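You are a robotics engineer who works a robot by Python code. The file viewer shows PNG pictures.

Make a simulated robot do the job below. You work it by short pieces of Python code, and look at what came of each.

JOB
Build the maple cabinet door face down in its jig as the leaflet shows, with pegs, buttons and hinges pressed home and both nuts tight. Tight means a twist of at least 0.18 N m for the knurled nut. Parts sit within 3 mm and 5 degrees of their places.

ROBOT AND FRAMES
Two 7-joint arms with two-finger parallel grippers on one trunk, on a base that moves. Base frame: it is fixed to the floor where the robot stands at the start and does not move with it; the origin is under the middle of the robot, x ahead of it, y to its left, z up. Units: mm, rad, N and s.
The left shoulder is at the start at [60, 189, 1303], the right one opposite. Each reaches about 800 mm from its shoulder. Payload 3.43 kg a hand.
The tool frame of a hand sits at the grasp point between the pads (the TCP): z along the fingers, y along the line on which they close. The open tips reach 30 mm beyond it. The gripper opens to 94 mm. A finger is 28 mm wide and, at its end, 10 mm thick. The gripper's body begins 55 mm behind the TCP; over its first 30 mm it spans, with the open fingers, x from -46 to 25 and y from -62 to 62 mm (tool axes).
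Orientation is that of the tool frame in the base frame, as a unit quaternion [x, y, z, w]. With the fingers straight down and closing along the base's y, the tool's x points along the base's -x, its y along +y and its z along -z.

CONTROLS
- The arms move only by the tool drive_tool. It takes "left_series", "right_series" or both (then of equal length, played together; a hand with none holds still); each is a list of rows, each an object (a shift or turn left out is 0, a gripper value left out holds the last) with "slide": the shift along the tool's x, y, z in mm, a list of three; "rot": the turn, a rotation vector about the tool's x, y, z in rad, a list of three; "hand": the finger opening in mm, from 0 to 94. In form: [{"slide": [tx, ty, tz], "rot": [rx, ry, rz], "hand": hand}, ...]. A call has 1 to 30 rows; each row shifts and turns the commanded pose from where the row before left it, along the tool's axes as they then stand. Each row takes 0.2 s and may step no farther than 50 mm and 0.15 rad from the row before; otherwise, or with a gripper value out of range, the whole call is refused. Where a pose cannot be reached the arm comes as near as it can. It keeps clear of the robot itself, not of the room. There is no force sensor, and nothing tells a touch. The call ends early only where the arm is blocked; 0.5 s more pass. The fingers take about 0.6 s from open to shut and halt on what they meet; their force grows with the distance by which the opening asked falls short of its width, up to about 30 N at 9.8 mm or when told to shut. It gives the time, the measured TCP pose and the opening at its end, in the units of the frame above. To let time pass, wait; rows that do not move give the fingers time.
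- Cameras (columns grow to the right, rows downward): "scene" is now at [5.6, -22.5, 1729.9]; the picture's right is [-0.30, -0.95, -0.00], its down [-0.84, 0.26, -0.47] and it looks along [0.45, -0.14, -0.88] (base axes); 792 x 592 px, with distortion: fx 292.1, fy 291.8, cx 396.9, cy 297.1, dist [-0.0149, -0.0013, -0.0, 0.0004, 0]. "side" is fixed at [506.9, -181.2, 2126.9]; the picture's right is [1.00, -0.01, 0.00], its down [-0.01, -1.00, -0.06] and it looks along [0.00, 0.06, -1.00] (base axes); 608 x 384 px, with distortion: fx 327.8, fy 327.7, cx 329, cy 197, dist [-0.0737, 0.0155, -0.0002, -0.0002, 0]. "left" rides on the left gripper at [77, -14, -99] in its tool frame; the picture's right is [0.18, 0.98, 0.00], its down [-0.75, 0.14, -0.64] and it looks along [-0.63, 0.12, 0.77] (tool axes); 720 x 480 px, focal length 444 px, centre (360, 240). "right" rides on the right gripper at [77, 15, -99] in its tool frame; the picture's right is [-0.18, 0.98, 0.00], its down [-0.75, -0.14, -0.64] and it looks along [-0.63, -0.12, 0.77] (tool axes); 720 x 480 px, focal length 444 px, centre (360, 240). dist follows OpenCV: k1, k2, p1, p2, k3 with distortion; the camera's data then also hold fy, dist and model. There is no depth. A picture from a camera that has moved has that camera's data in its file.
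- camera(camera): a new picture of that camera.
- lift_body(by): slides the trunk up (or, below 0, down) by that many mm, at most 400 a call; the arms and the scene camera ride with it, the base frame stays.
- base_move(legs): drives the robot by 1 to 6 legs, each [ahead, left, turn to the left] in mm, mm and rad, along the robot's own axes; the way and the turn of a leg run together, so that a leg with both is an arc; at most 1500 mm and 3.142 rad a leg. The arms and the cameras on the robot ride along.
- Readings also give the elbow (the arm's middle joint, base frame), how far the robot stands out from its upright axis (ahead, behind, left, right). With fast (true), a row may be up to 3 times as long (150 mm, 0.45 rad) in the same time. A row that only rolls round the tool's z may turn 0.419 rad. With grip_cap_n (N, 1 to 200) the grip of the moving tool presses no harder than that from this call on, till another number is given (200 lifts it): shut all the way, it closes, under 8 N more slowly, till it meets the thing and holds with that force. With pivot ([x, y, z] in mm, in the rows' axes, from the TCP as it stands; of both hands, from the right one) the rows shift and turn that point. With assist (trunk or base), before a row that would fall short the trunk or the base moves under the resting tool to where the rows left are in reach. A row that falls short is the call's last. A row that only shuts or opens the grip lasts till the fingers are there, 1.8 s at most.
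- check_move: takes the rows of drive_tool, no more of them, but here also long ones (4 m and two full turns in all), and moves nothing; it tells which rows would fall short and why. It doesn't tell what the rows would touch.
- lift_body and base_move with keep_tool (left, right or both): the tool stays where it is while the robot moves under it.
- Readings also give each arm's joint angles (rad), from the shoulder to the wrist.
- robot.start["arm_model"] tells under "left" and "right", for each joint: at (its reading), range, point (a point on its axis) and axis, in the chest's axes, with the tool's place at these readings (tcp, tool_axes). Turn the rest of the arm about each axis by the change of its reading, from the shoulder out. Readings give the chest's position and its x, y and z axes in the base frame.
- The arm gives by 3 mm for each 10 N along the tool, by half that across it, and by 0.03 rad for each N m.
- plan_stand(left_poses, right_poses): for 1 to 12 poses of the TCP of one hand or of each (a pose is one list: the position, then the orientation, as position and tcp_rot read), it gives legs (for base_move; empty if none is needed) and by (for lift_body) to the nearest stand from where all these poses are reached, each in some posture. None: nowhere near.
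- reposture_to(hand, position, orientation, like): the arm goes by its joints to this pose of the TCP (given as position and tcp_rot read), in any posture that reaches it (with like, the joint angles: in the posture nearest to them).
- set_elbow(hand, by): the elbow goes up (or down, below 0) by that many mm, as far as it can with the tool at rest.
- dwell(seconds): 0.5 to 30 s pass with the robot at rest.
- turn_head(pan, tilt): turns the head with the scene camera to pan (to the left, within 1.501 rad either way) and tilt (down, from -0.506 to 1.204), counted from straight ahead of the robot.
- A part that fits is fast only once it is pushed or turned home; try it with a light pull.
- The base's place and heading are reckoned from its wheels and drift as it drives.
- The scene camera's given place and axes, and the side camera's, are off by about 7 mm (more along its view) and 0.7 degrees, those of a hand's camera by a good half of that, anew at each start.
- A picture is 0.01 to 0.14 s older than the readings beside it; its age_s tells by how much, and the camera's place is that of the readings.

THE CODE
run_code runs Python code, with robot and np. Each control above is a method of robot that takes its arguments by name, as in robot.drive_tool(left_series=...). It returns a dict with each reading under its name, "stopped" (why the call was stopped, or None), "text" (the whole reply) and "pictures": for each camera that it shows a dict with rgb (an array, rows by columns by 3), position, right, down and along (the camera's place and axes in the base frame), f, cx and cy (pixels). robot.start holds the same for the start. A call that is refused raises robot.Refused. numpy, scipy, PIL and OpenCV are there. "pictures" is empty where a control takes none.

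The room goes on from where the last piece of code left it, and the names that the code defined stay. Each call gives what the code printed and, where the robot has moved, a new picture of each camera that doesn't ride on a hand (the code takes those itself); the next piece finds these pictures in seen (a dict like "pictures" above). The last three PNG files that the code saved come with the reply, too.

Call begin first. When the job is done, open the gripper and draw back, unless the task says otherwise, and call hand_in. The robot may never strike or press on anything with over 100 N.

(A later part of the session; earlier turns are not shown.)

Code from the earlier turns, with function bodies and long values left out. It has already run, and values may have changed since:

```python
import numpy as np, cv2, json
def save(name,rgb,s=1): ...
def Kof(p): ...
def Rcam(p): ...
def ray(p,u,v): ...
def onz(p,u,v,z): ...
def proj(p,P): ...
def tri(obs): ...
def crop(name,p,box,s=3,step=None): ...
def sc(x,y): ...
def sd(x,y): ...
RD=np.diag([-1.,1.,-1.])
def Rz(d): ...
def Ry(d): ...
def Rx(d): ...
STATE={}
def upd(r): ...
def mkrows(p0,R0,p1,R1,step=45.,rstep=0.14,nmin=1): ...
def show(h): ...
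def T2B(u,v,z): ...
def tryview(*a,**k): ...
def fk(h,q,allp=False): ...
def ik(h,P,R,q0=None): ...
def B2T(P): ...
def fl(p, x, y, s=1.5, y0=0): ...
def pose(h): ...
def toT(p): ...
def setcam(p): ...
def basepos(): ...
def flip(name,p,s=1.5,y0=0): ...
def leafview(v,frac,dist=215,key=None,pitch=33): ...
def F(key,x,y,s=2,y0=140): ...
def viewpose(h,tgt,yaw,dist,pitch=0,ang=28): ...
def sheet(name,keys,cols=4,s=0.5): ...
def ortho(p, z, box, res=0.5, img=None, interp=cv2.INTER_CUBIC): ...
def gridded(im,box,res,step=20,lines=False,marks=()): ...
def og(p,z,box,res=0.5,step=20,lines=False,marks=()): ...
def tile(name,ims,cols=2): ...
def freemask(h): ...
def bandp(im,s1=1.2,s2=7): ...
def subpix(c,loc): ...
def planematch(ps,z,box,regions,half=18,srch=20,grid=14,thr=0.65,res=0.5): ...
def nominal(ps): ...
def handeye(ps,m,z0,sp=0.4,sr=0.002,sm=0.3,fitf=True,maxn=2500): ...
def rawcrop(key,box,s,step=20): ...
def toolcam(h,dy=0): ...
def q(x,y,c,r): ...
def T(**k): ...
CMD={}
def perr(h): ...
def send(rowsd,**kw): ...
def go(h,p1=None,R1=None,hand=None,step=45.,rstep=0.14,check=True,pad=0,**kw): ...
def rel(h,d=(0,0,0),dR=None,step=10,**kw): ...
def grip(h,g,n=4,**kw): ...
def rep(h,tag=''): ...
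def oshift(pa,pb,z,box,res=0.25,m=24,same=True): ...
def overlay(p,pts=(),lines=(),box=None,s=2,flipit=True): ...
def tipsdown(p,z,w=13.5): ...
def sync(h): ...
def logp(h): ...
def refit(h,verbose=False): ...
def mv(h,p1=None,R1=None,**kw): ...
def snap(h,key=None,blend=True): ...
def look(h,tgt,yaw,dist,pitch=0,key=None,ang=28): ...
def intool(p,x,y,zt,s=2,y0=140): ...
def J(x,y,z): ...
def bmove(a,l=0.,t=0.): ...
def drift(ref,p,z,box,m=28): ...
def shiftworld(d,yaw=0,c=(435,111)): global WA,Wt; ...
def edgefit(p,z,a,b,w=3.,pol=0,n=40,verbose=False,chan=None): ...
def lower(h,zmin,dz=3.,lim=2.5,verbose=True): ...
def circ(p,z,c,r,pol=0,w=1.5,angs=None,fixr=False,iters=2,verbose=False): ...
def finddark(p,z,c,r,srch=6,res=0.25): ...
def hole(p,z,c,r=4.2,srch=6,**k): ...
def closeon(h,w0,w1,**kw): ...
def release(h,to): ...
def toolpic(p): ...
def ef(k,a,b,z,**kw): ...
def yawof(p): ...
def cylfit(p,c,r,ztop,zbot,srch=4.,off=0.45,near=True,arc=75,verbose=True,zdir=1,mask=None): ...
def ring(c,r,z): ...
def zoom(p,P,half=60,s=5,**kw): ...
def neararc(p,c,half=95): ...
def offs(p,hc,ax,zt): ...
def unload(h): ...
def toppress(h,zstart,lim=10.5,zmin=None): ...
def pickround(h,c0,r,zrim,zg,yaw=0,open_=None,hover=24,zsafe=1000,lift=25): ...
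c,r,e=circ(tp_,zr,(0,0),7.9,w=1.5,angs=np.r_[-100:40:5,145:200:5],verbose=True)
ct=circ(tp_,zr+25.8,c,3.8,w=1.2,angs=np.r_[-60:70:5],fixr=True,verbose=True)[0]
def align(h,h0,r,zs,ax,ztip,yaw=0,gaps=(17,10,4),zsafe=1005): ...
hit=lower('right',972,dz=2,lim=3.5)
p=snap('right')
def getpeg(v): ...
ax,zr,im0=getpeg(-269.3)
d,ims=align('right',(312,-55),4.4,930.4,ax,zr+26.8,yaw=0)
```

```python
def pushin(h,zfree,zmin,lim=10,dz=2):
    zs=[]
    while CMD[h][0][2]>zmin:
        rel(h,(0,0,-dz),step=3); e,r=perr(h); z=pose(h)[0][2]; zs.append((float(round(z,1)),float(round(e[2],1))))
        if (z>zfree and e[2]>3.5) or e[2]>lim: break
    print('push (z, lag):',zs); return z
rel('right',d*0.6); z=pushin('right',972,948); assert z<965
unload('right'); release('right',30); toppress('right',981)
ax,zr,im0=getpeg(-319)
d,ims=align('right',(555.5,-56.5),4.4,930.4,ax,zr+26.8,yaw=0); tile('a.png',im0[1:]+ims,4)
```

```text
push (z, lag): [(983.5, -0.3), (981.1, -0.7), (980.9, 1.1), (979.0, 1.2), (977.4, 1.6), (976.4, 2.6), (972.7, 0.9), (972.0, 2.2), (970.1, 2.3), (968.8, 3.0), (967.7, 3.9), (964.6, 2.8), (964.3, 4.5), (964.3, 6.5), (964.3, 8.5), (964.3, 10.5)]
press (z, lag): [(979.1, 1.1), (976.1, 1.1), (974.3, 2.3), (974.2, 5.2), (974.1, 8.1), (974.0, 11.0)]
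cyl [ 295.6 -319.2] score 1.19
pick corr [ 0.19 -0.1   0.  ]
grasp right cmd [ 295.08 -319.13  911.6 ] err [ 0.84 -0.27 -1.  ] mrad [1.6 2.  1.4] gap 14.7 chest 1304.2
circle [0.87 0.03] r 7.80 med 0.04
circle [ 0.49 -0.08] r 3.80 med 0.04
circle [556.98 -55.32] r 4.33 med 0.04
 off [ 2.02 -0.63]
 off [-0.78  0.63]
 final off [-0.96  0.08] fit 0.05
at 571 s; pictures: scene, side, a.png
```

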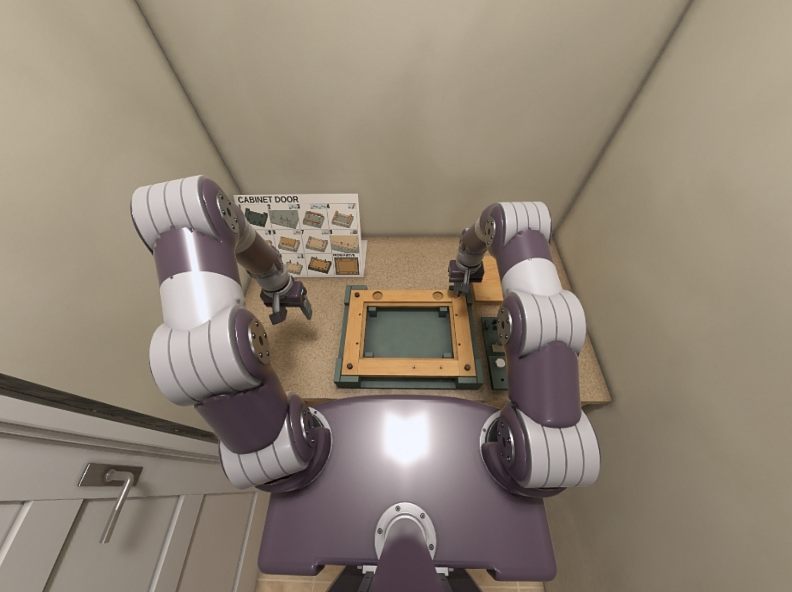

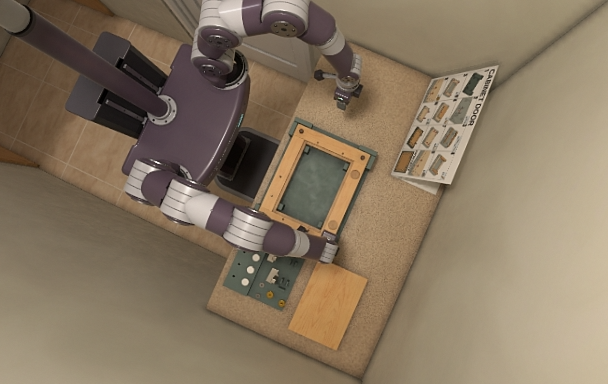

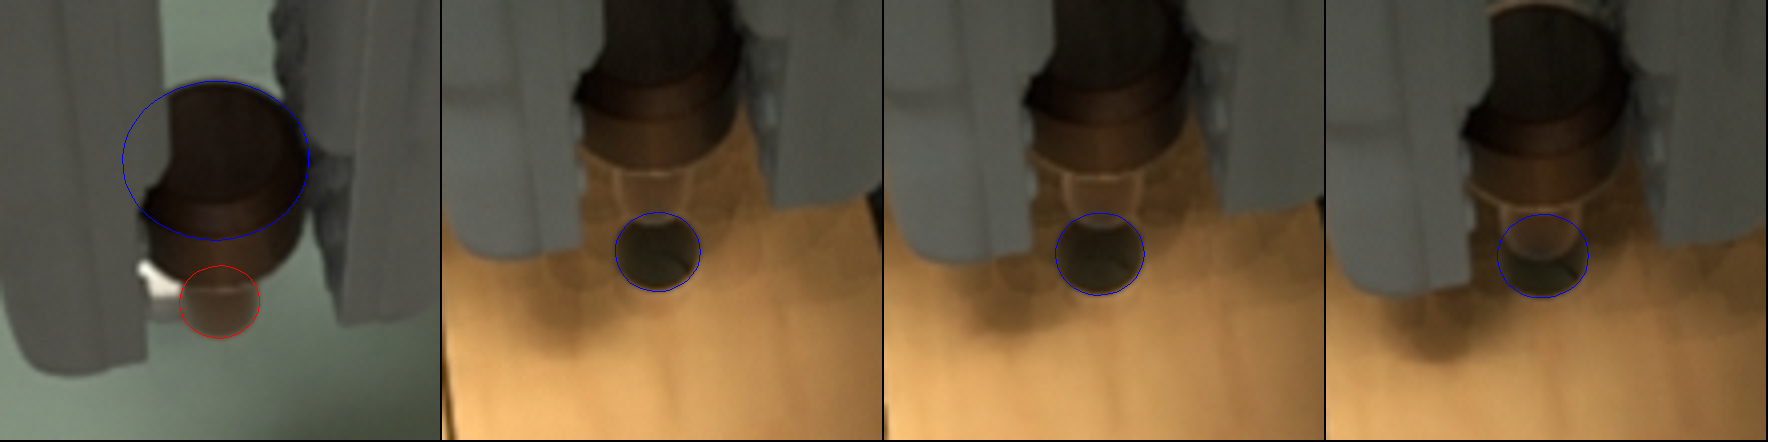

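```python
rel('right',d*0.8); z=pushin('right',972,948); assert z<965
unload('right'); release('right',30); toppress('right',981)
grip('right',94)
mv('right',[500,-150,1040],RD)
p=look('right',(540,-230,895),10,330,key='pn1',ang=36); flip('a.png',p,2,140); show('right')
p=look('right',(560,-110,895),-60,300,key='pn2',ang=36); flip('b.png',p,2,140); show('right')
```

```text
push (z, lag): [(983.6, 0.6), (981.9, 0.9), (979.1, 0.1), (977.7, 0.7), (977.3, 2.3), (974.7, 1.7), (973.4, 2.4), (972.3, 3.3), (970.4, 3.4), (968.1, 3.1), (970.3, 7.3), (965.7, 4.7), (964.0, 5.0), (964.0, 7.0), (964.0, 9.0), (964.0, 11.0)]
press (z, lag): [(979.9, 1.9), (976.5, 1.5), (975.4, 3.4), (975.2, 6.2), (975.1, 9.1)]
right p [ 424.93 -231.34 1063.1 ] z [-0.004, -0.001, -1.0] y [-0.169, 0.986, -0.001] gap 93.9 q [0.443, 0.611, 0.312, 1.803, -0.002, 0.415, -0.607] elb [196.8, -281.2, 1501.8] chest z 1304.0
right p [ 525.23  -18.89 1040.5 ] z [-0.006, 0.002, -1.0] y [0.864, 0.503, -0.004] gap 93.9 q [-0.112, 0.836, 0.243, 1.501, 0.005, 0.564, 1.159] elb [302.5, -182.6, 1457.5] chest z 1304.0
at 595 s; pictures: scene, side, a.png, b.png
```

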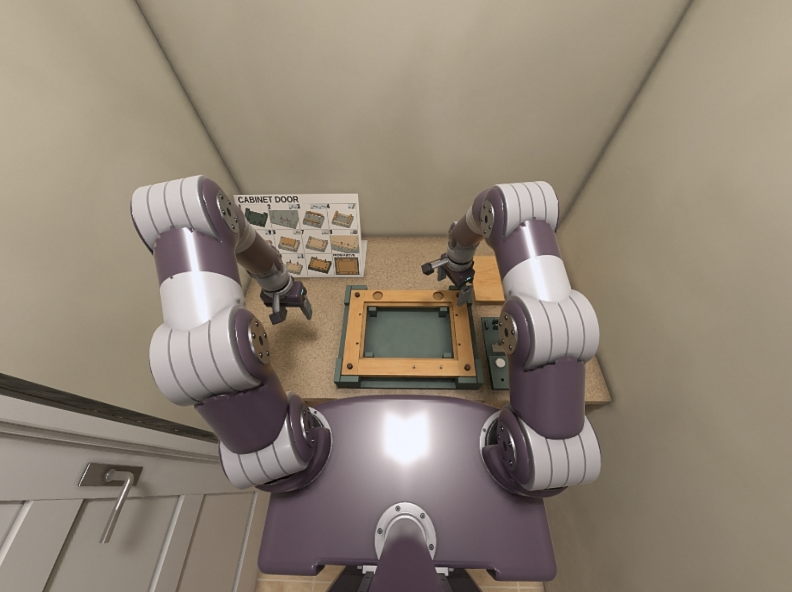

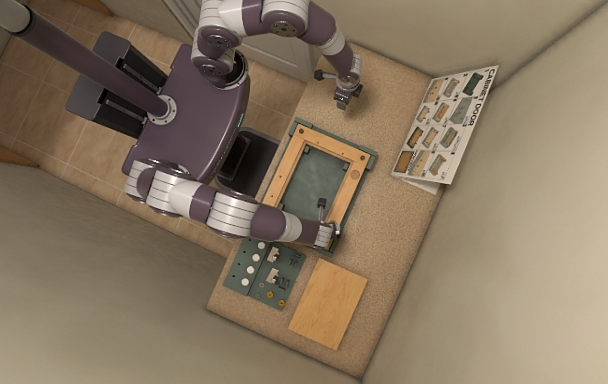

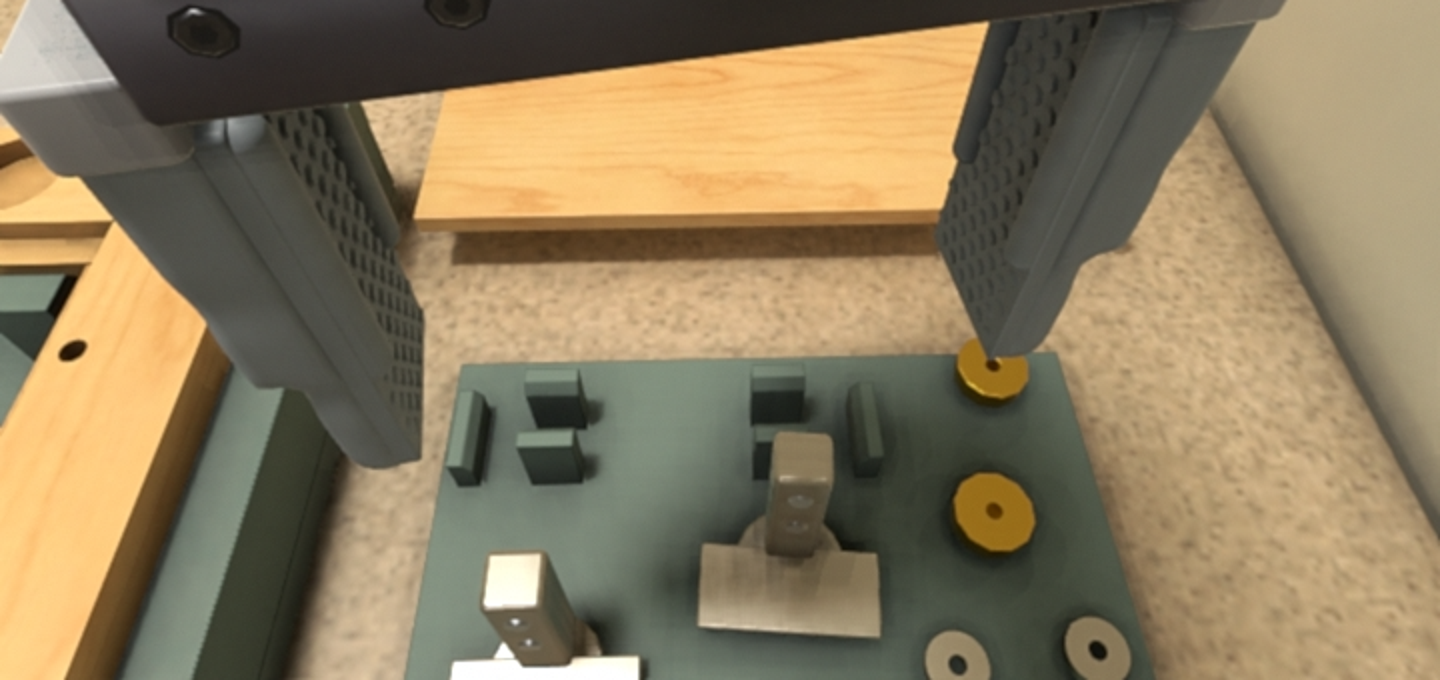

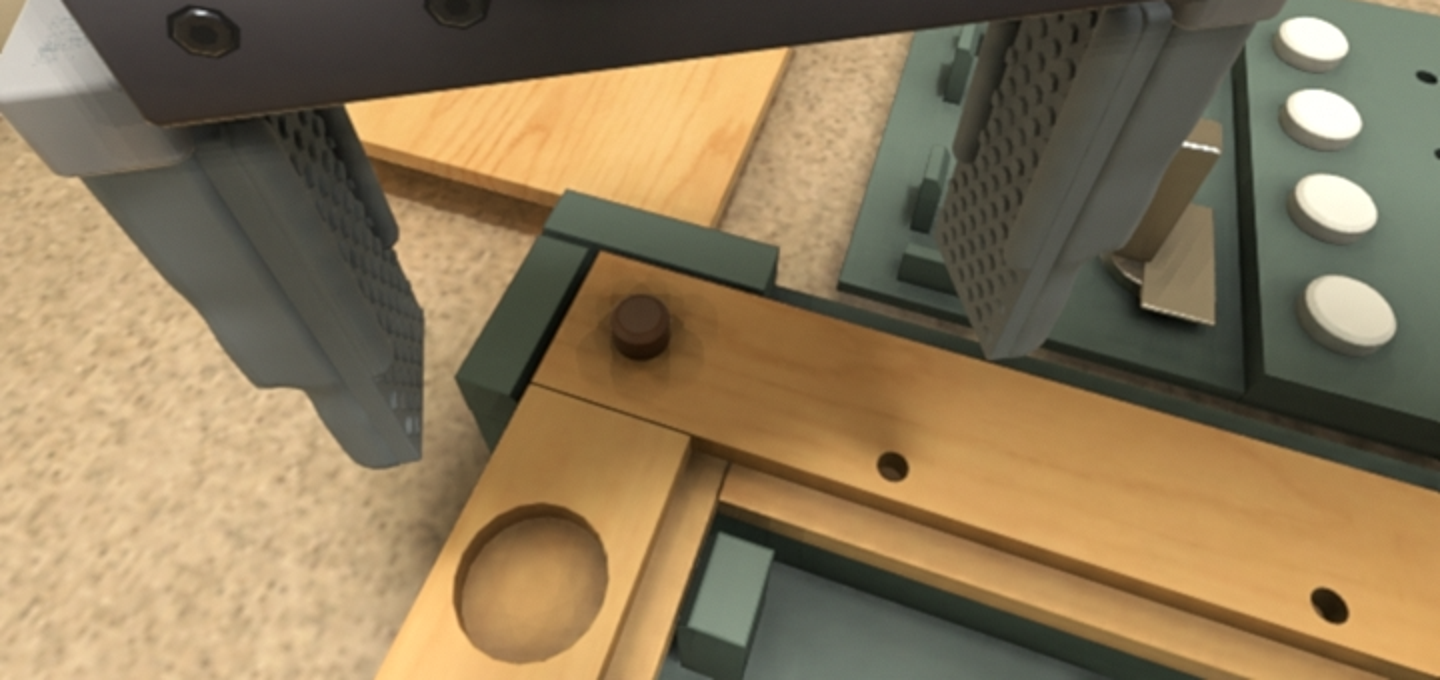

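```python
mv('right',[400,-100,1060],RD); mv('left',[400,330,1060],RD)
bmove(0,-210); bmove(185,0); print(STATE['stands out'])
p=look('right',(640,-370,900),-35,270,key='pn3'); flip('a.png',p,2,140); show('right')
p=look('right',(660,-390,900),-90,240,key='pn4',ang=32); flip('b.png',p,2,140); show('right')
mv('right',[600,-330,1060],Rz(-90)@RD)
p=look('left',(650,-120,900),-80,260,key='pn5',ang=36); flip('c.png',p,2,140); show('left')
```

```text
base None (array([ 20.11, -95.46]), np.float64(-0.10907252916464572))
base None (array([200.53, -92.61]), np.float64(0.0628148093746006))
[431.0, 259.0, 259.0, 281.0]
right p [ 603.17 -337.68 1039.6 ] z [0.004, -0.004, -1.0] y [0.574, 0.819, -0.001] gap 93.9 q [0.155, 0.564, 0.428, 1.881, -0.009, 0.262, 0.463] elb [315.7, -500.1, 1494.7] chest z 1304.7
right p [ 664.71 -341.52 1003.8 ] z [0.004, -0.005, -1.0] y [1.0, 0.001, 0.004] gap 93.9 q [0.143, 0.789, 0.37, 1.606, -0.005, 0.374, 1.433] elb [346.0, -514.8, 1448.3] chest z 1304.7
left p [ 624.59  -49.46 1012.6 ] z [0.002, -0.001, -1.0] y [0.984, 0.176, 0.002] gap 60.2 q [-0.377, 0.661, 0.515, 1.604, 0.005, 0.36, -1.021] elb [453.4, -212.4, 1460.8] chest z 1305.1
at 611 s; pictures: scene, side, a.png, b.png, c.png
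```

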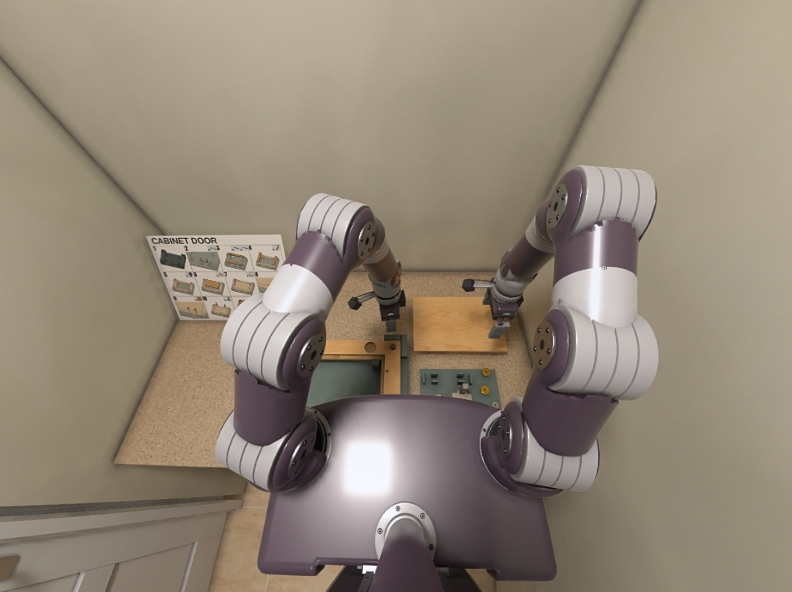

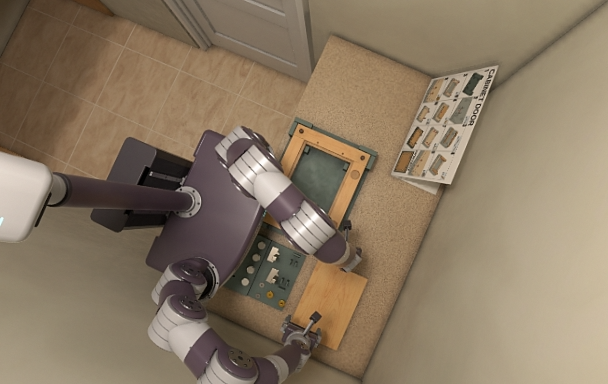

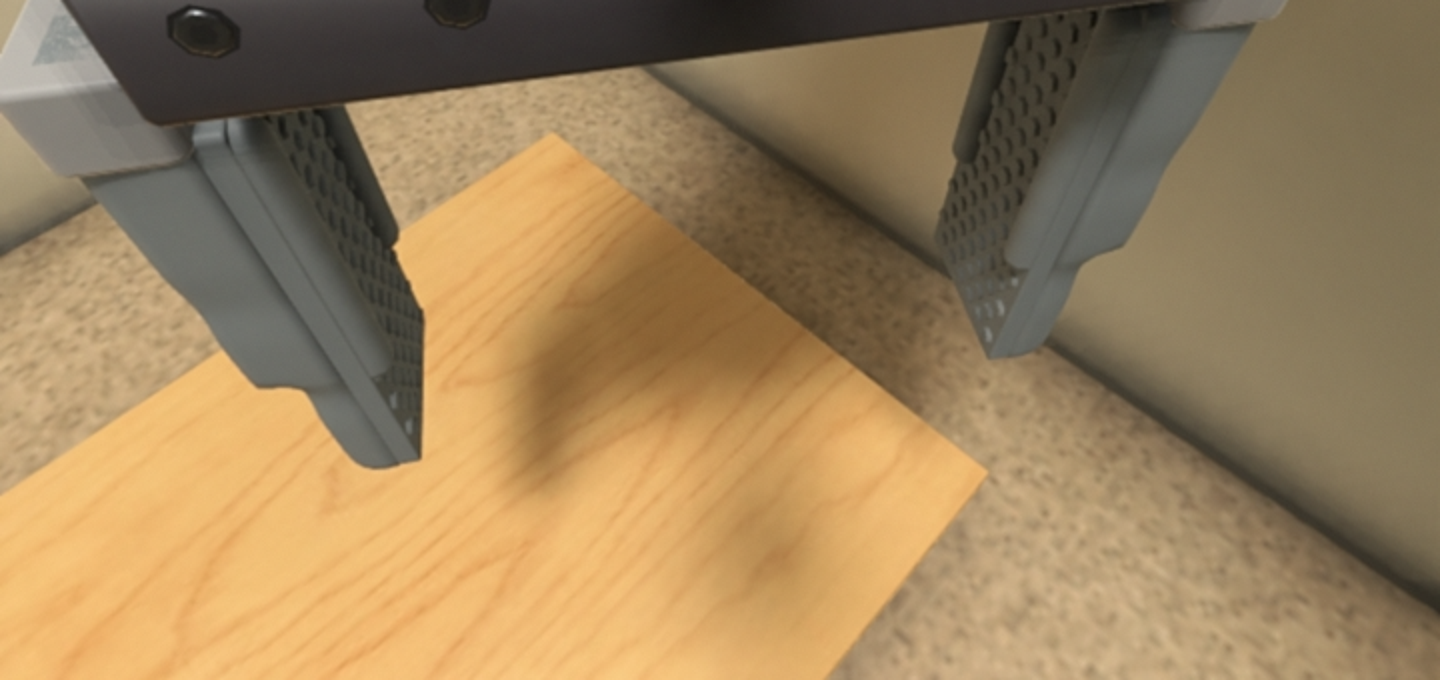

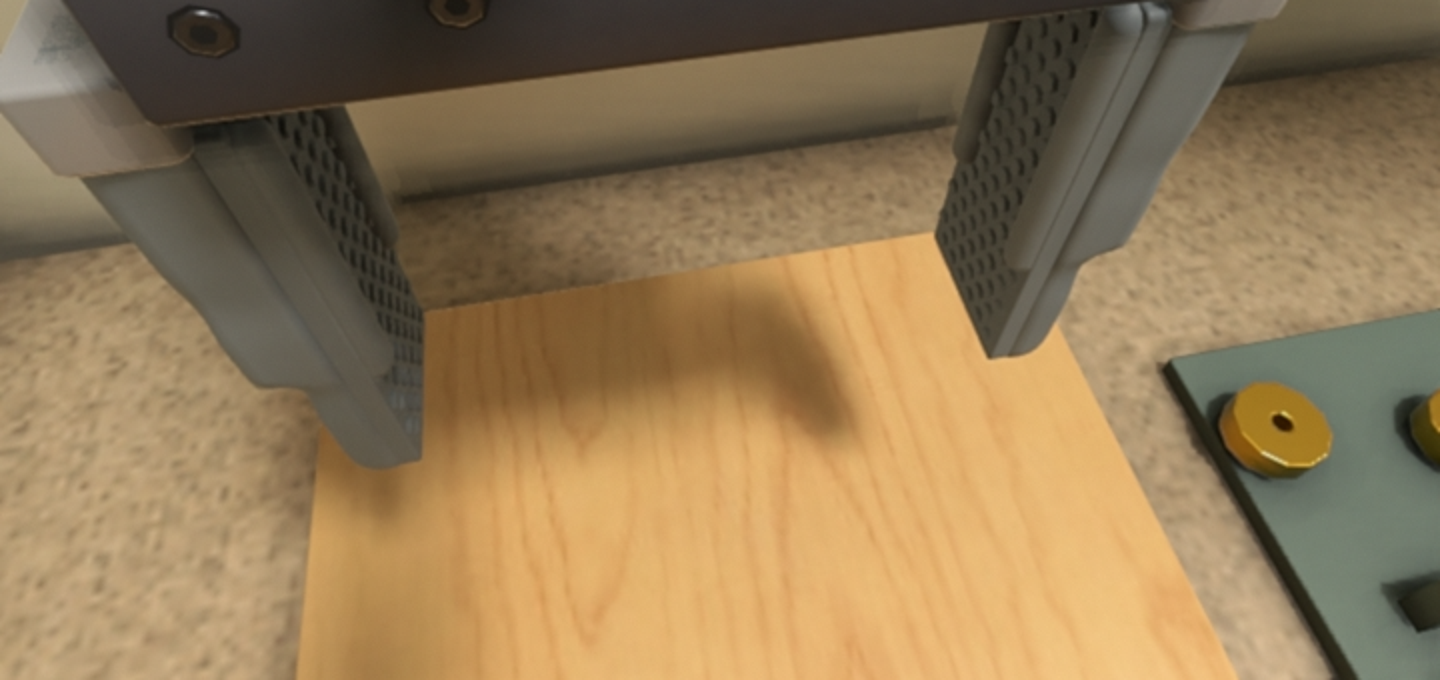

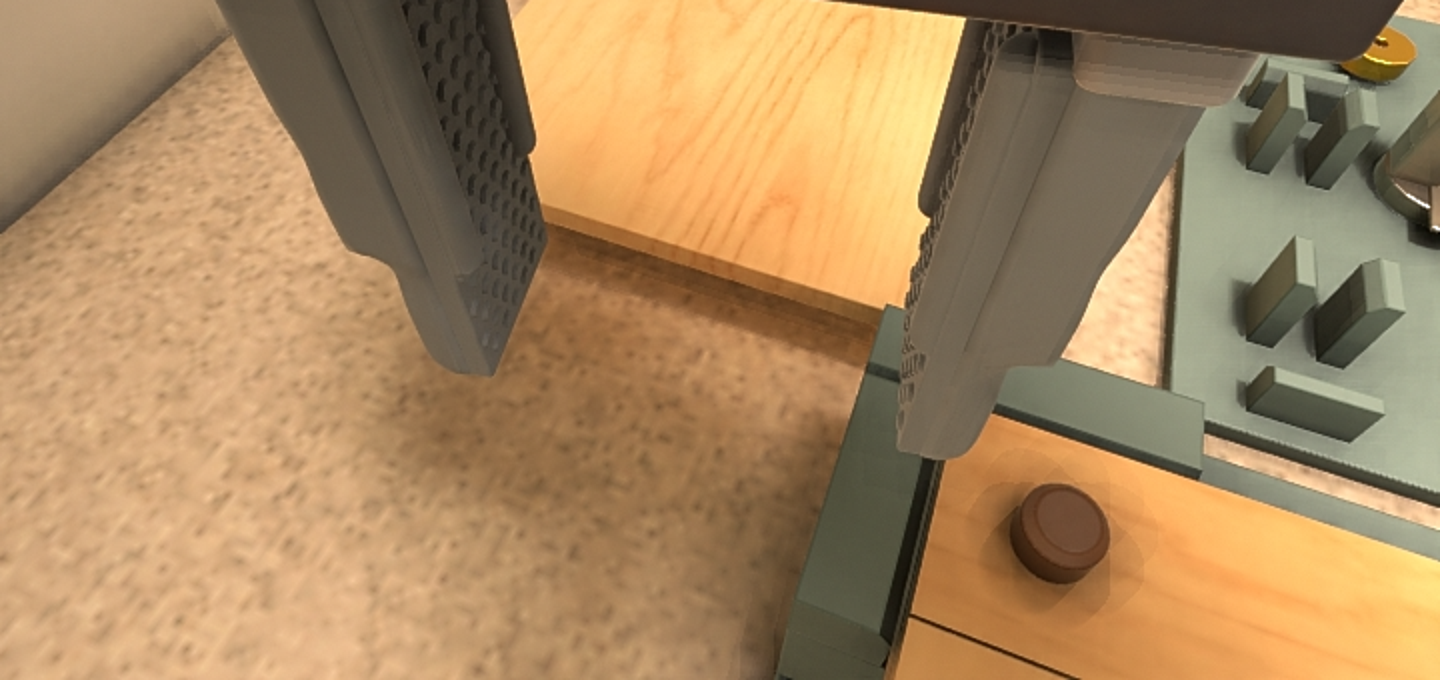

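```python
grip('left',94); mv('right',[560,-380,1100],Rz(-90)@RD)
p=look('left',(655,-140,900),-10,330,key='pn6'); flip('a.png',p,2,140)
p=look('left',(655,-130,900),-100,330,key='pn7',ang=33); flip('b.png',p,2,140)
p=look('left',(655,-140,900),75,280,key='pn8'); flip('c.png',p,2,140); show('left')
```

```text
left p [ 648.84 -192.63 1048.  ] z [-0.002, 0.004, -1.0] y [-0.966, 0.257, 0.003] gap 94.2 q [-0.641, 0.84, 0.344, 1.26, -0.003, 0.7, 1.957] elb [409.9, -270.9, 1439.6] chest z 1304.6
at 624 s; pictures: scene, side, a.png, b.png, c.png
```

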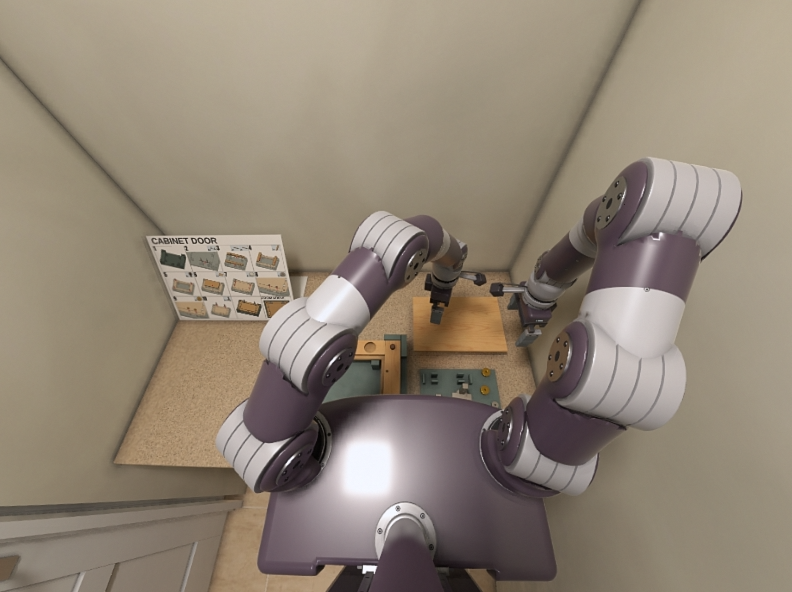

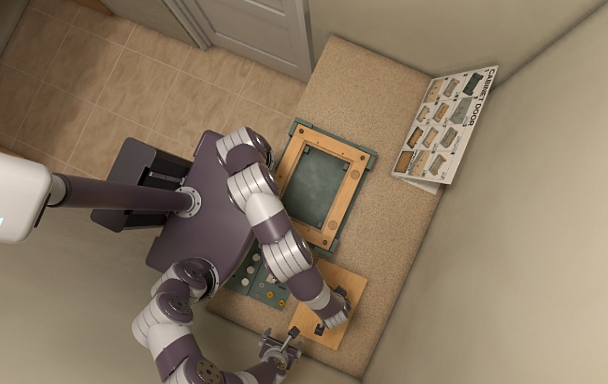

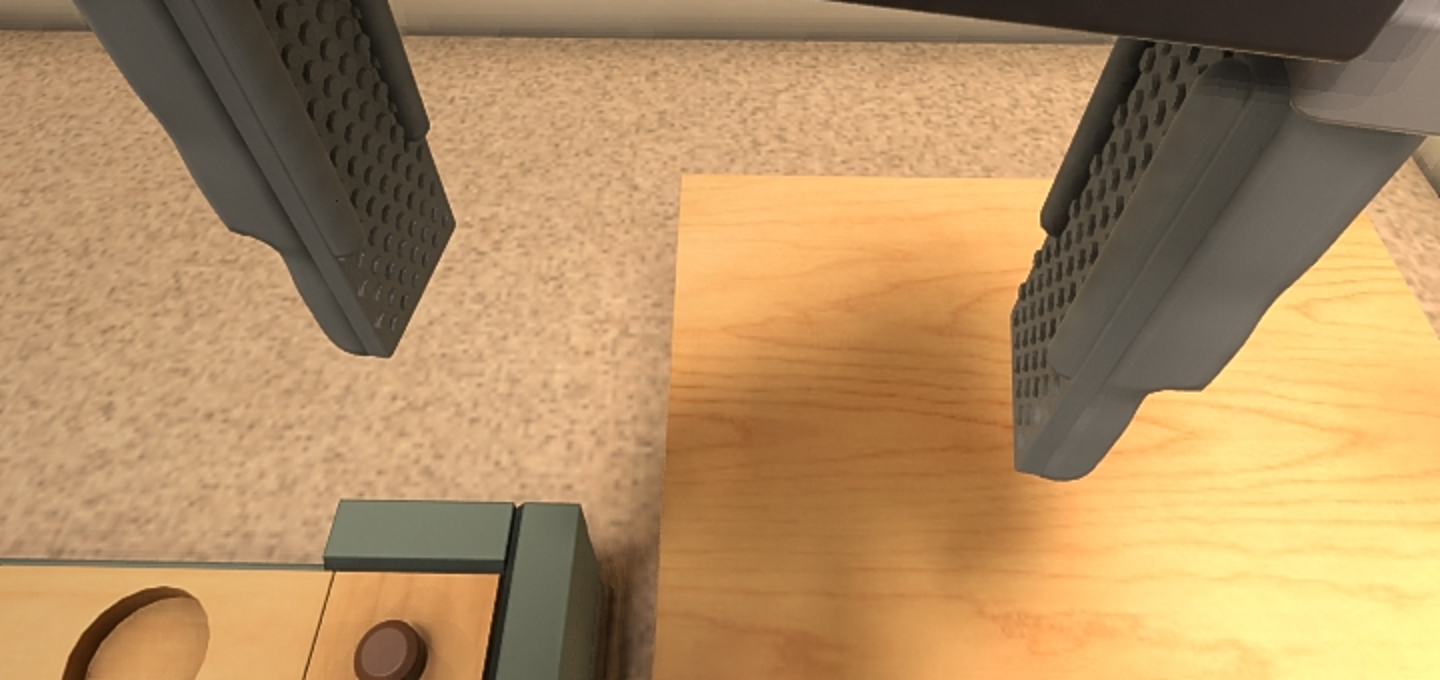

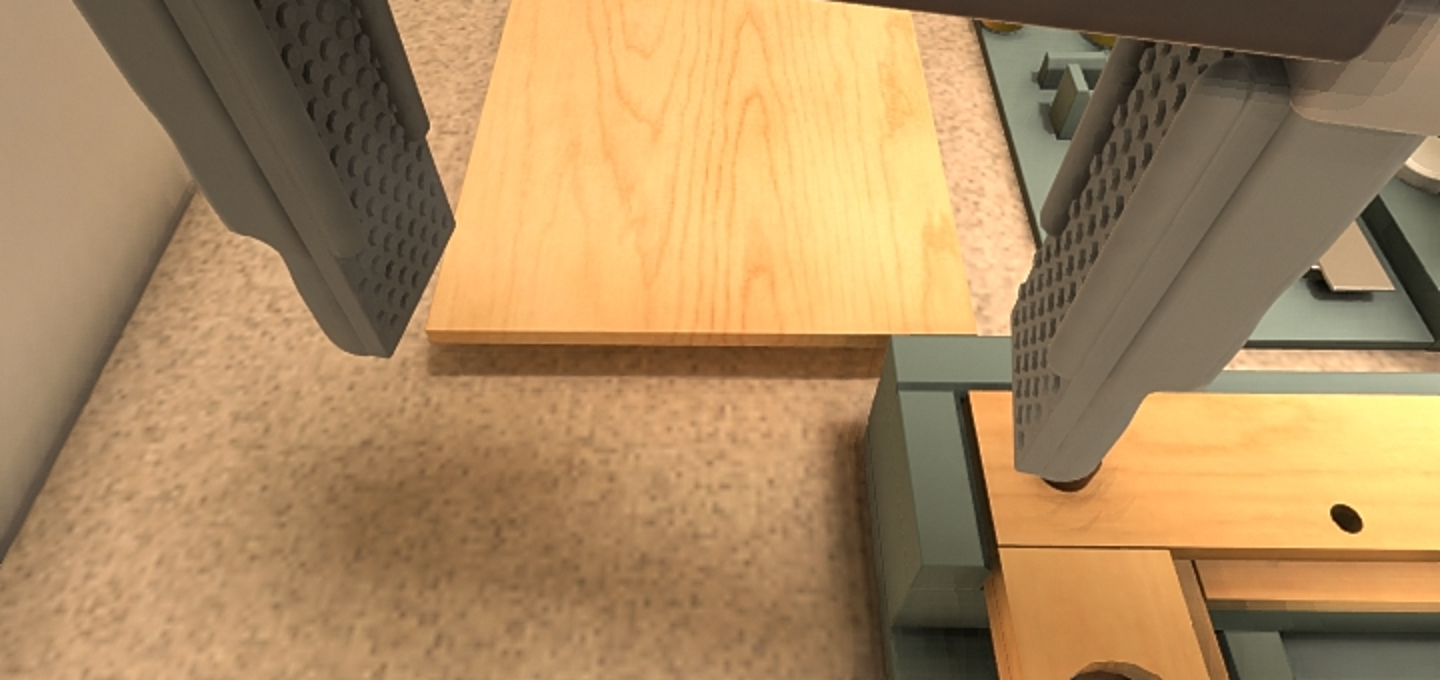

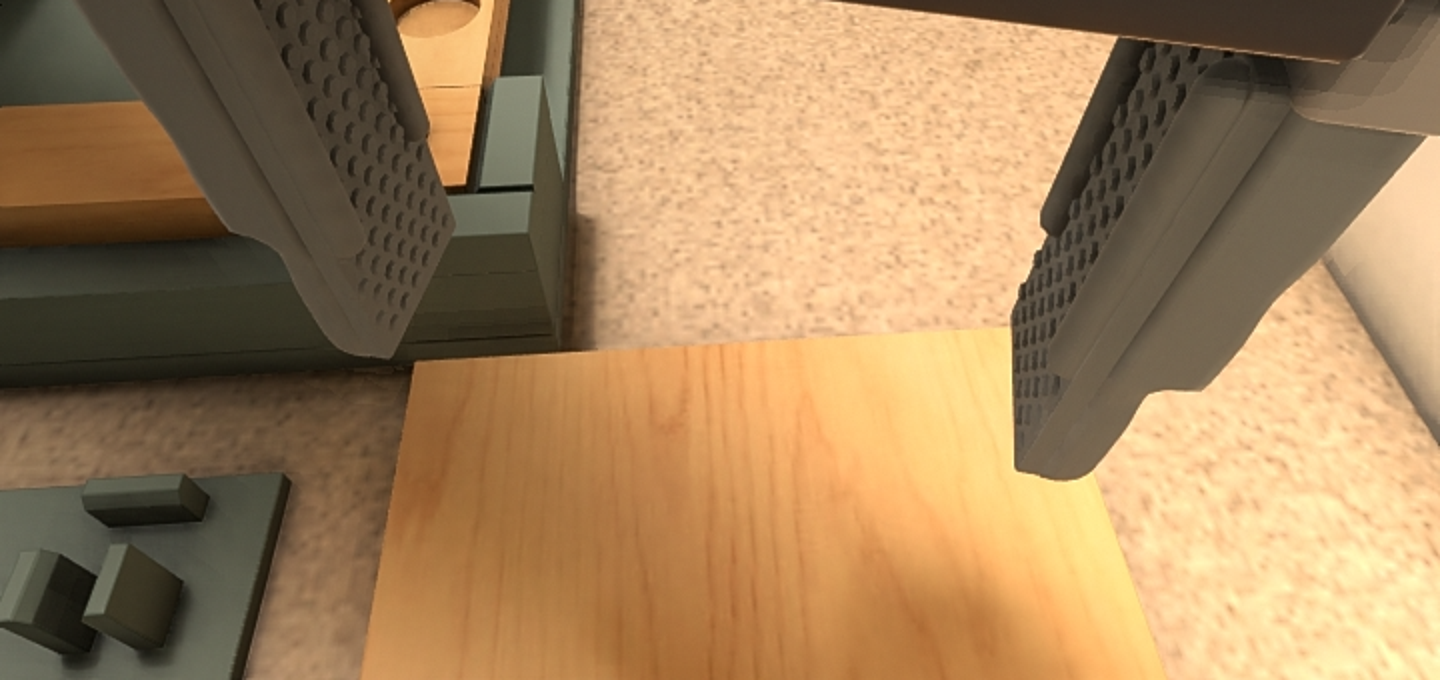

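```python
T(farL=[F('pn6',682,174),F('pn7',427,330)],nearL=[F('pn7',977,335),F('pn8',414,361)],jig=[F('pn6',579,504),F('pn7',891,336),F('pn8',528,233)])
for z in (895,896,897,898):
    print(z,'L edge v',[ef(k,a,b,z,verbose=False)[0][1].round(2) for k,a,b in[('pn6',(680,200),(655,660)),('pn7',(450,330),(880,334)),('pn8',(430,360),(1000,327)),('pn5',(560,213),(870,300))]],
     'R edge',[ef(k,a,b,z,verbose=False)[0][1].round(2) for k,a,b in[('pn3',(570,145),(975,462)),('pn4',(440,309),(925,235))]],'bottom edge',ef('pn7',(450,343),(880,348),z-10,verbose=False,w=1)[0][1].round(2))
z=896.5
for k,a,b in[('pn6',(680,200),(655,660)),('pn7',(450,330),(880,334)),('pn3',(570,145),(975,462)),('pn4',(440,309),(925,235)),('pn6',(700,174),(1045,179)),('pn7',(915,20),(973,320)),('pn4',(1065,335),(1232,670)),('pn4',(318,440),(297,670))]: ef(k,a,b,z)
print('wall',onz(*F('pn4',420,200),856),onz(*F('pn4',940,127),856),onz(*F('pn3',1435,612),856))
```

```text
farL [ 758.46 -121.66  896.67] [0.0, 0.0]
nearL [ 562.35 -122.32  896.26] [0.53, 0.53]
jig [ 600.58 -100.25  929.44] [0.69, 0.51, 0.34]
895 L edge v [np.float64(-121.22), np.float64(-122.8), np.float64(-121.4), np.float64(-122.87)] R edge [np.float64(-411.63), np.float64(-410.85)] bottom edge -123.66
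896 L edge v [np.float64(-121.29), np.float64(-122.18), np.float64(-122.0), np.float64(-122.16)] R edge [np.float64(-411.11), np.float64(-410.15)] bottom edge -123.04
897 L edge v [np.float64(-121.37), np.float64(-121.55), np.float64(-122.61), np.float64(-121.5)] R edge [np.float64(-410.48), np.float64(-409.43)] bottom edge -122.44
898 L edge v [np.float64(-121.43), np.float64(-120.93), np.float64(-123.21), np.float64(-120.81)] R edge [np.float64(-409.95), np.float64(-408.72)] bottom edge -121.83
edge [ 743.88 -121.32] [ 567.04 -121.49] ang -179.95 inl 34 rms 0.05
edge [ 750.34 -121.86] [ 597.37 -122.03] ang -179.94 inl 40 rms 0.05
edge [ 746.51 -410.84] [ 564.87 -410.21] ang 179.8 inl 32 rms 0.08
edge [ 727.83 -409.73] [ 586.09 -408.68] ang 179.58 inl 29 rms 0.06
edge [ 758.68 -129.45] [ 758.94 -278.4 ] ang -89.9 inl 33 rms 0.06
edge [ 562.57 -300.12] [ 562.67 -128.33] ang 89.97 inl 35 rms 0.05
edge [ 561.03 -367.72] [ 561.36 -283.84] ang 89.78 inl 40 rms 0.03
edge [ 757.61 -375.79] [ 757.32 -322.5 ] ang 90.31 inl 40 rms 0.05
wall [ 745.05 -488.15  856.  ] [ 544.35 -486.49  856.  ] [ 441.07 -487.38  856.  ]
at 624 s; pictures: none, as the robot has not moved
```

```python
def rel2(dl,dr=None,step=5,dRl=None,dRr=None,pad=0):
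    dr=dl if dr is None else dr
    n=max(1,int(np.ceil(max(np.linalg.norm(dl),np.linalg.norm(dr))/step)));rows={}
    for h,d,dR in(('left',dl,dRl),('right',dr,dRr)):
        p,R=CMD[h];rows[h]=mkrows(p,R,p+np.array(d,float),R if dR is None else dR@R,1e9,1e9,n)+[{} for i in range(pad)]
    return send(rows)
RL=Rz(90)@RD; RRt=Rz(-90)@RD
mv('left',[660.3,-103,1000],RL,hand=64); mv('right',[660.3,-400,1000],RRt,hand=64)
mv('left',[660.3,-103,942],RL,step=15,pad=1); mv('right',[660.3,-415,960],RRt,step=15); mv('right',[660.3,-428,942],RRt,step=5,pad=1)
rep('left');rep('right');show('right')
pl=snap('left','pa1'); pr=snap('right','pa2')
for p,v,hw in((pl,-121.8,25),(pr,-410,20)):
    A,B=edgefit(p,896.4,(660-hw,v),(660+hw,v),w=3,verbose=True); print(p['tp'],'tcp to edge',p['tp'][1]-(A[1]+B[1])/2)
tile('a.png',[overlay(pl,lines=tipsdown(pl,896.4),box=(0,0,720,340),s=1.5),overlay(pr,lines=tipsdown(pr,896.4),box=(0,0,720,340),s=1.5)],1)
```

```text
left cmd [ 660.03 -102.98  941.99] err [-0.63 -0.15  0.11] mrad [0.9 1.1 0.7] gap 64.1 chest 1305.5
 right cmd [ 660.3  -427.97  942.03] err [ 0.11 -0.17  0.37] mrad [ 4.7  1.1 -0.7] gap 63.8 chest 1305.5
right p [ 660.41 -428.14  942.4 ] z [-0.001, 0.006, -1.0] y [1.0, -0.001, -0.001] gap 63.8 q [0.351, 0.988, 0.38, 1.415, 0.012, 0.358, 1.206] elb [328.5, -577.0, 1391.1] chest z 1305.5
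edge [ 635.   -122.77] [ 685.   -122.76] ang 0.01 inl 40 rms 0.02
[ 659.72 -103.05  942.04] tcp to edge 19.716030508693606
edge [ 640.   -408.42] [ 680.   -408.63] ang -0.3 inl 40 rms 0.02
[ 660.36 -428.06  942.21] tcp to edge -19.53193736494825
at 631 s; pictures: scene, side, a.png
```

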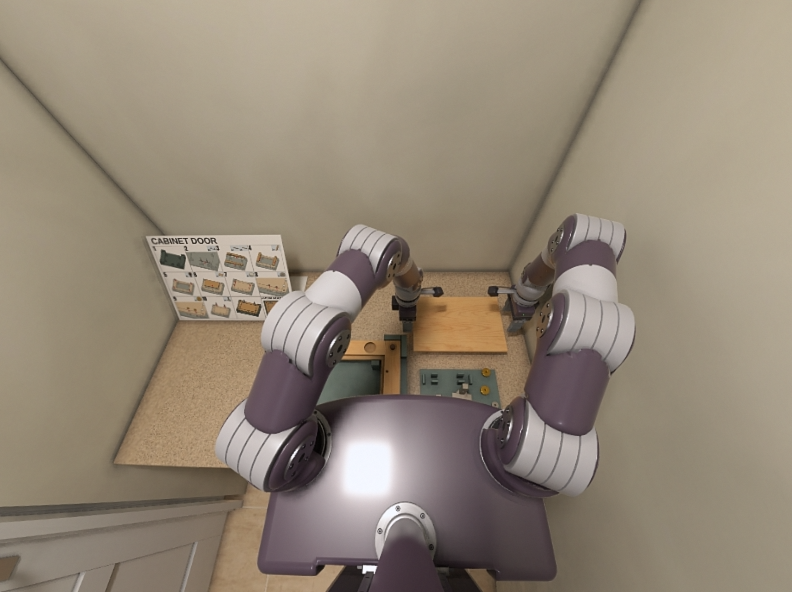

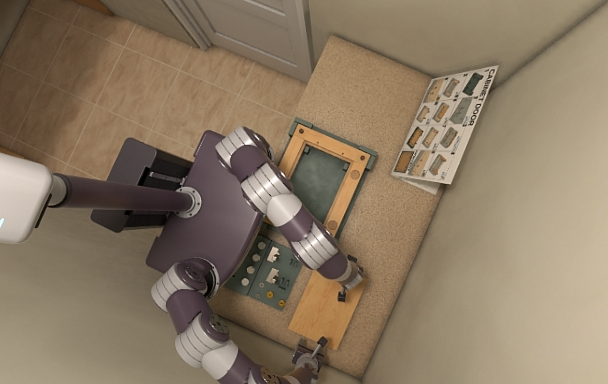

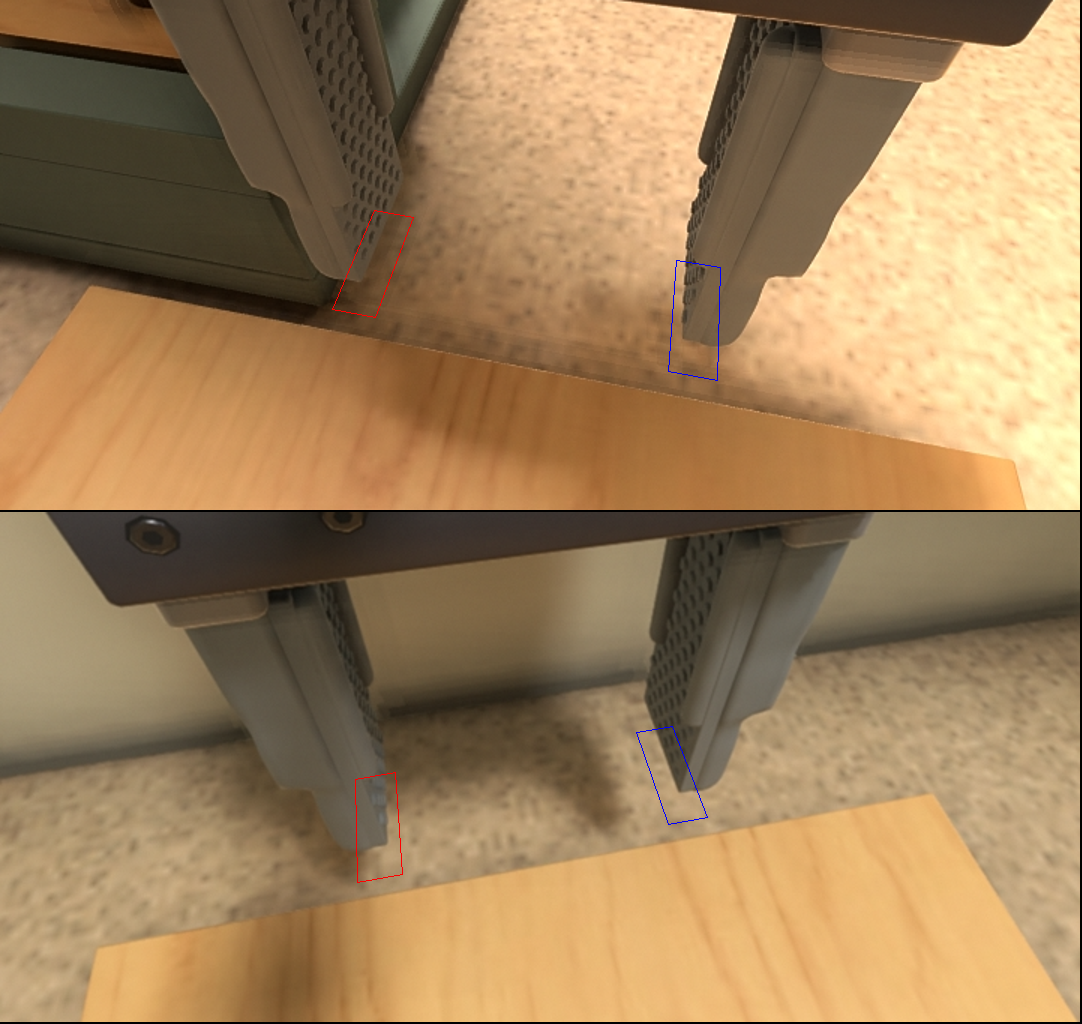

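```python
rel2((0,0,-20),step=5); rep('left');rep('right')
rel2((0,-4.4,0),(0,4.4,0),step=2); rep('left');rep('right')
rel2((0,-4.5,0),(0,4.5,0),step=1.5,pad=1); rep('left');rep('right')
pl0=snap('left'); pr0=snap('right')
rel2((0,0,6),step=2,pad=3); rep('left');rep('right')
pl=snap('left'); pr=snap('right')
tile('a.png',[q_['rgb'][::-1,::-1][140:] for q_ in(pl0,pr0,pl,pr)],2)
```

```text
left cmd [ 660.03 -102.98  921.99] err [-0.42 -0.6   0.01] mrad [0.9 1.1 0.7] gap 64.1 chest 1305.5
 right cmd [ 660.3  -427.97  922.03] err [-0.33  0.29  1.57] mrad [ 4.7  1.1 -0.7] gap 63.8 chest 1305.5
 left cmd [ 660.03 -107.38  921.99] err [ 0.9   0.44 -0.89] mrad [ 1.5 -1.7  0.7] gap 64.1 chest 1305.5
 right cmd [ 660.3  -423.57  922.03] err [ 1.17 -0.67  1.37] mrad [ 3.6 -0.6  3.7] gap 63.8 chest 1305.5
 left cmd [ 660.03 -111.88  921.99] err [-0.13  3.59 -0.69] mrad [9.2 2.9 3.4] gap 64.1 chest 1305.5
 right cmd [ 660.3  -419.07  922.03] err [ 0.95 -5.16  1.67] mrad [-10.8  -0.9   3.7] gap 64.1 chest 1305.5
 left cmd [ 660.03 -111.88  927.99] err [-0.96  3.97 -3.69] mrad [15.3  1.4  3.4] gap 64.1 chest 1303.8
 right cmd [ 660.3  -419.07  928.03] err [ 1.51 -4.46  0.77] mrad [-17.    0.7   2.1] gap 64.1 chest 1303.8
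at 635 s; pictures: scene, side, a.png
```

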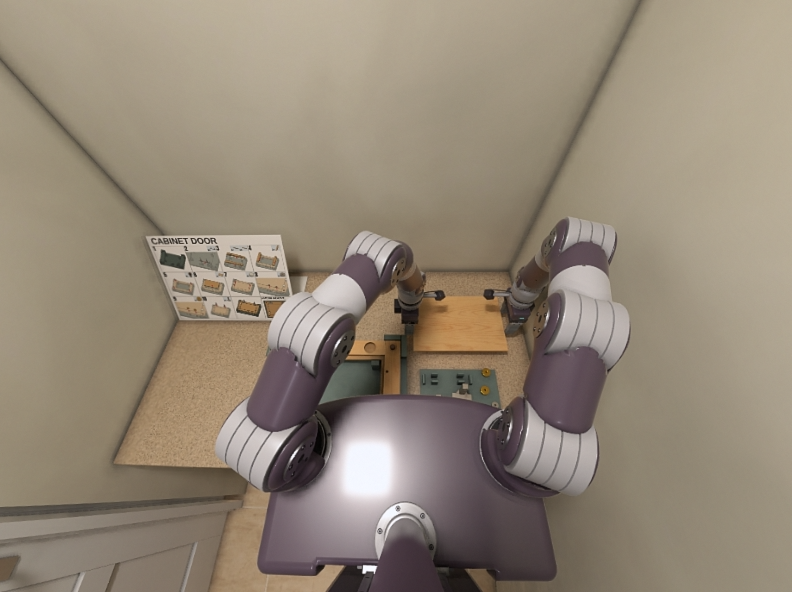

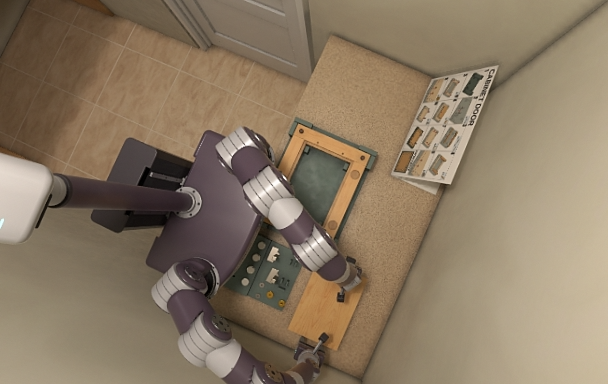

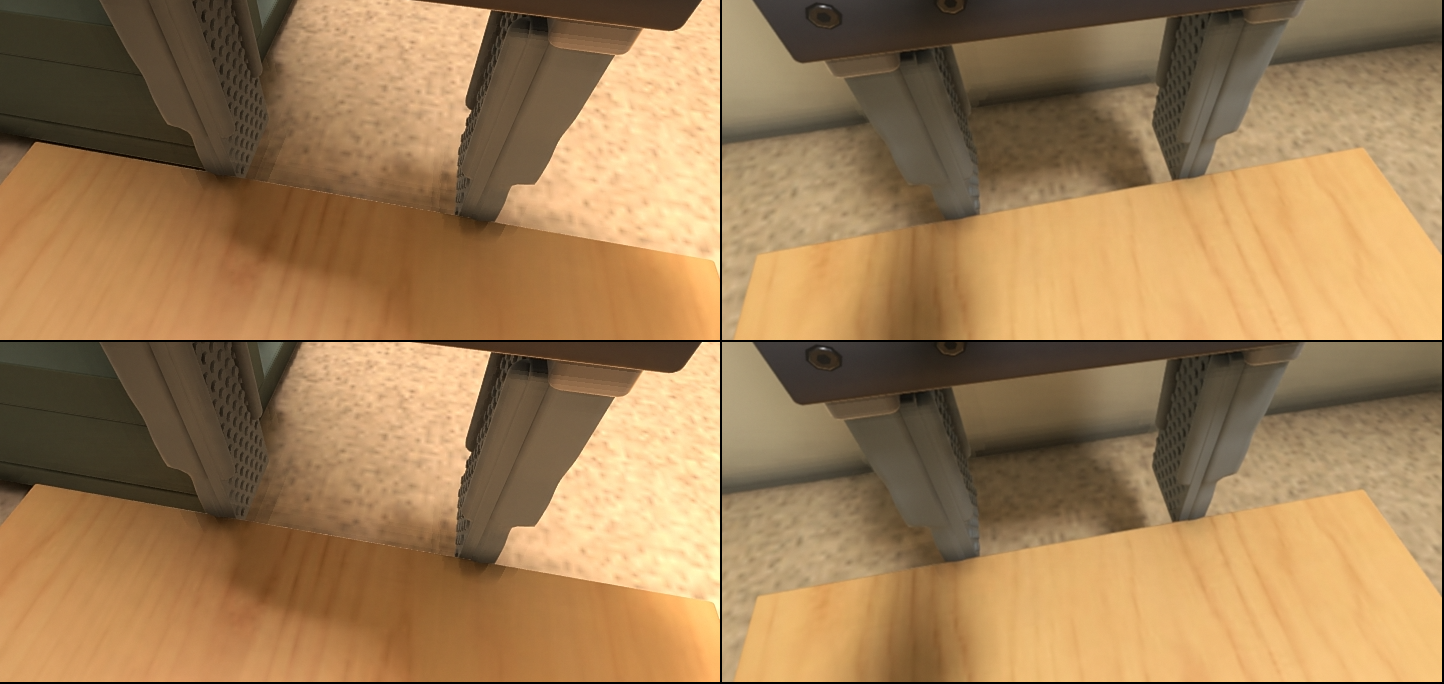

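```python
def overlap(p):
    tp_=toolpic(p);A,B=edgefit(tp_,26,(15,-22),(15,22),w=3)
    out=[]
    for Q in(A,B):
        o,d=ray(tp_,*proj(tp_,[*Q,26])[0]);out.append((o+d*(15.0-o[0])/d[0])[2].round(2))
    return out
for q_ in(pl0,pl,pr0,pr): print(q_['cam'],overlap(q_))
tile('a.png',[zoom(toolpic(q_),[15,s*35,27],35,6) for q_ in(pl,pr) for s in(1,-1)],4)
```

```text
left [np.float64(23.8), np.float64(23.42)]
left [np.float64(23.81), np.float64(24.17)]
right [np.float64(25.26), np.float64(25.58)]
right [np.float64(25.18), np.float64(25.53)]
at 635 s; pictures: a.png
```

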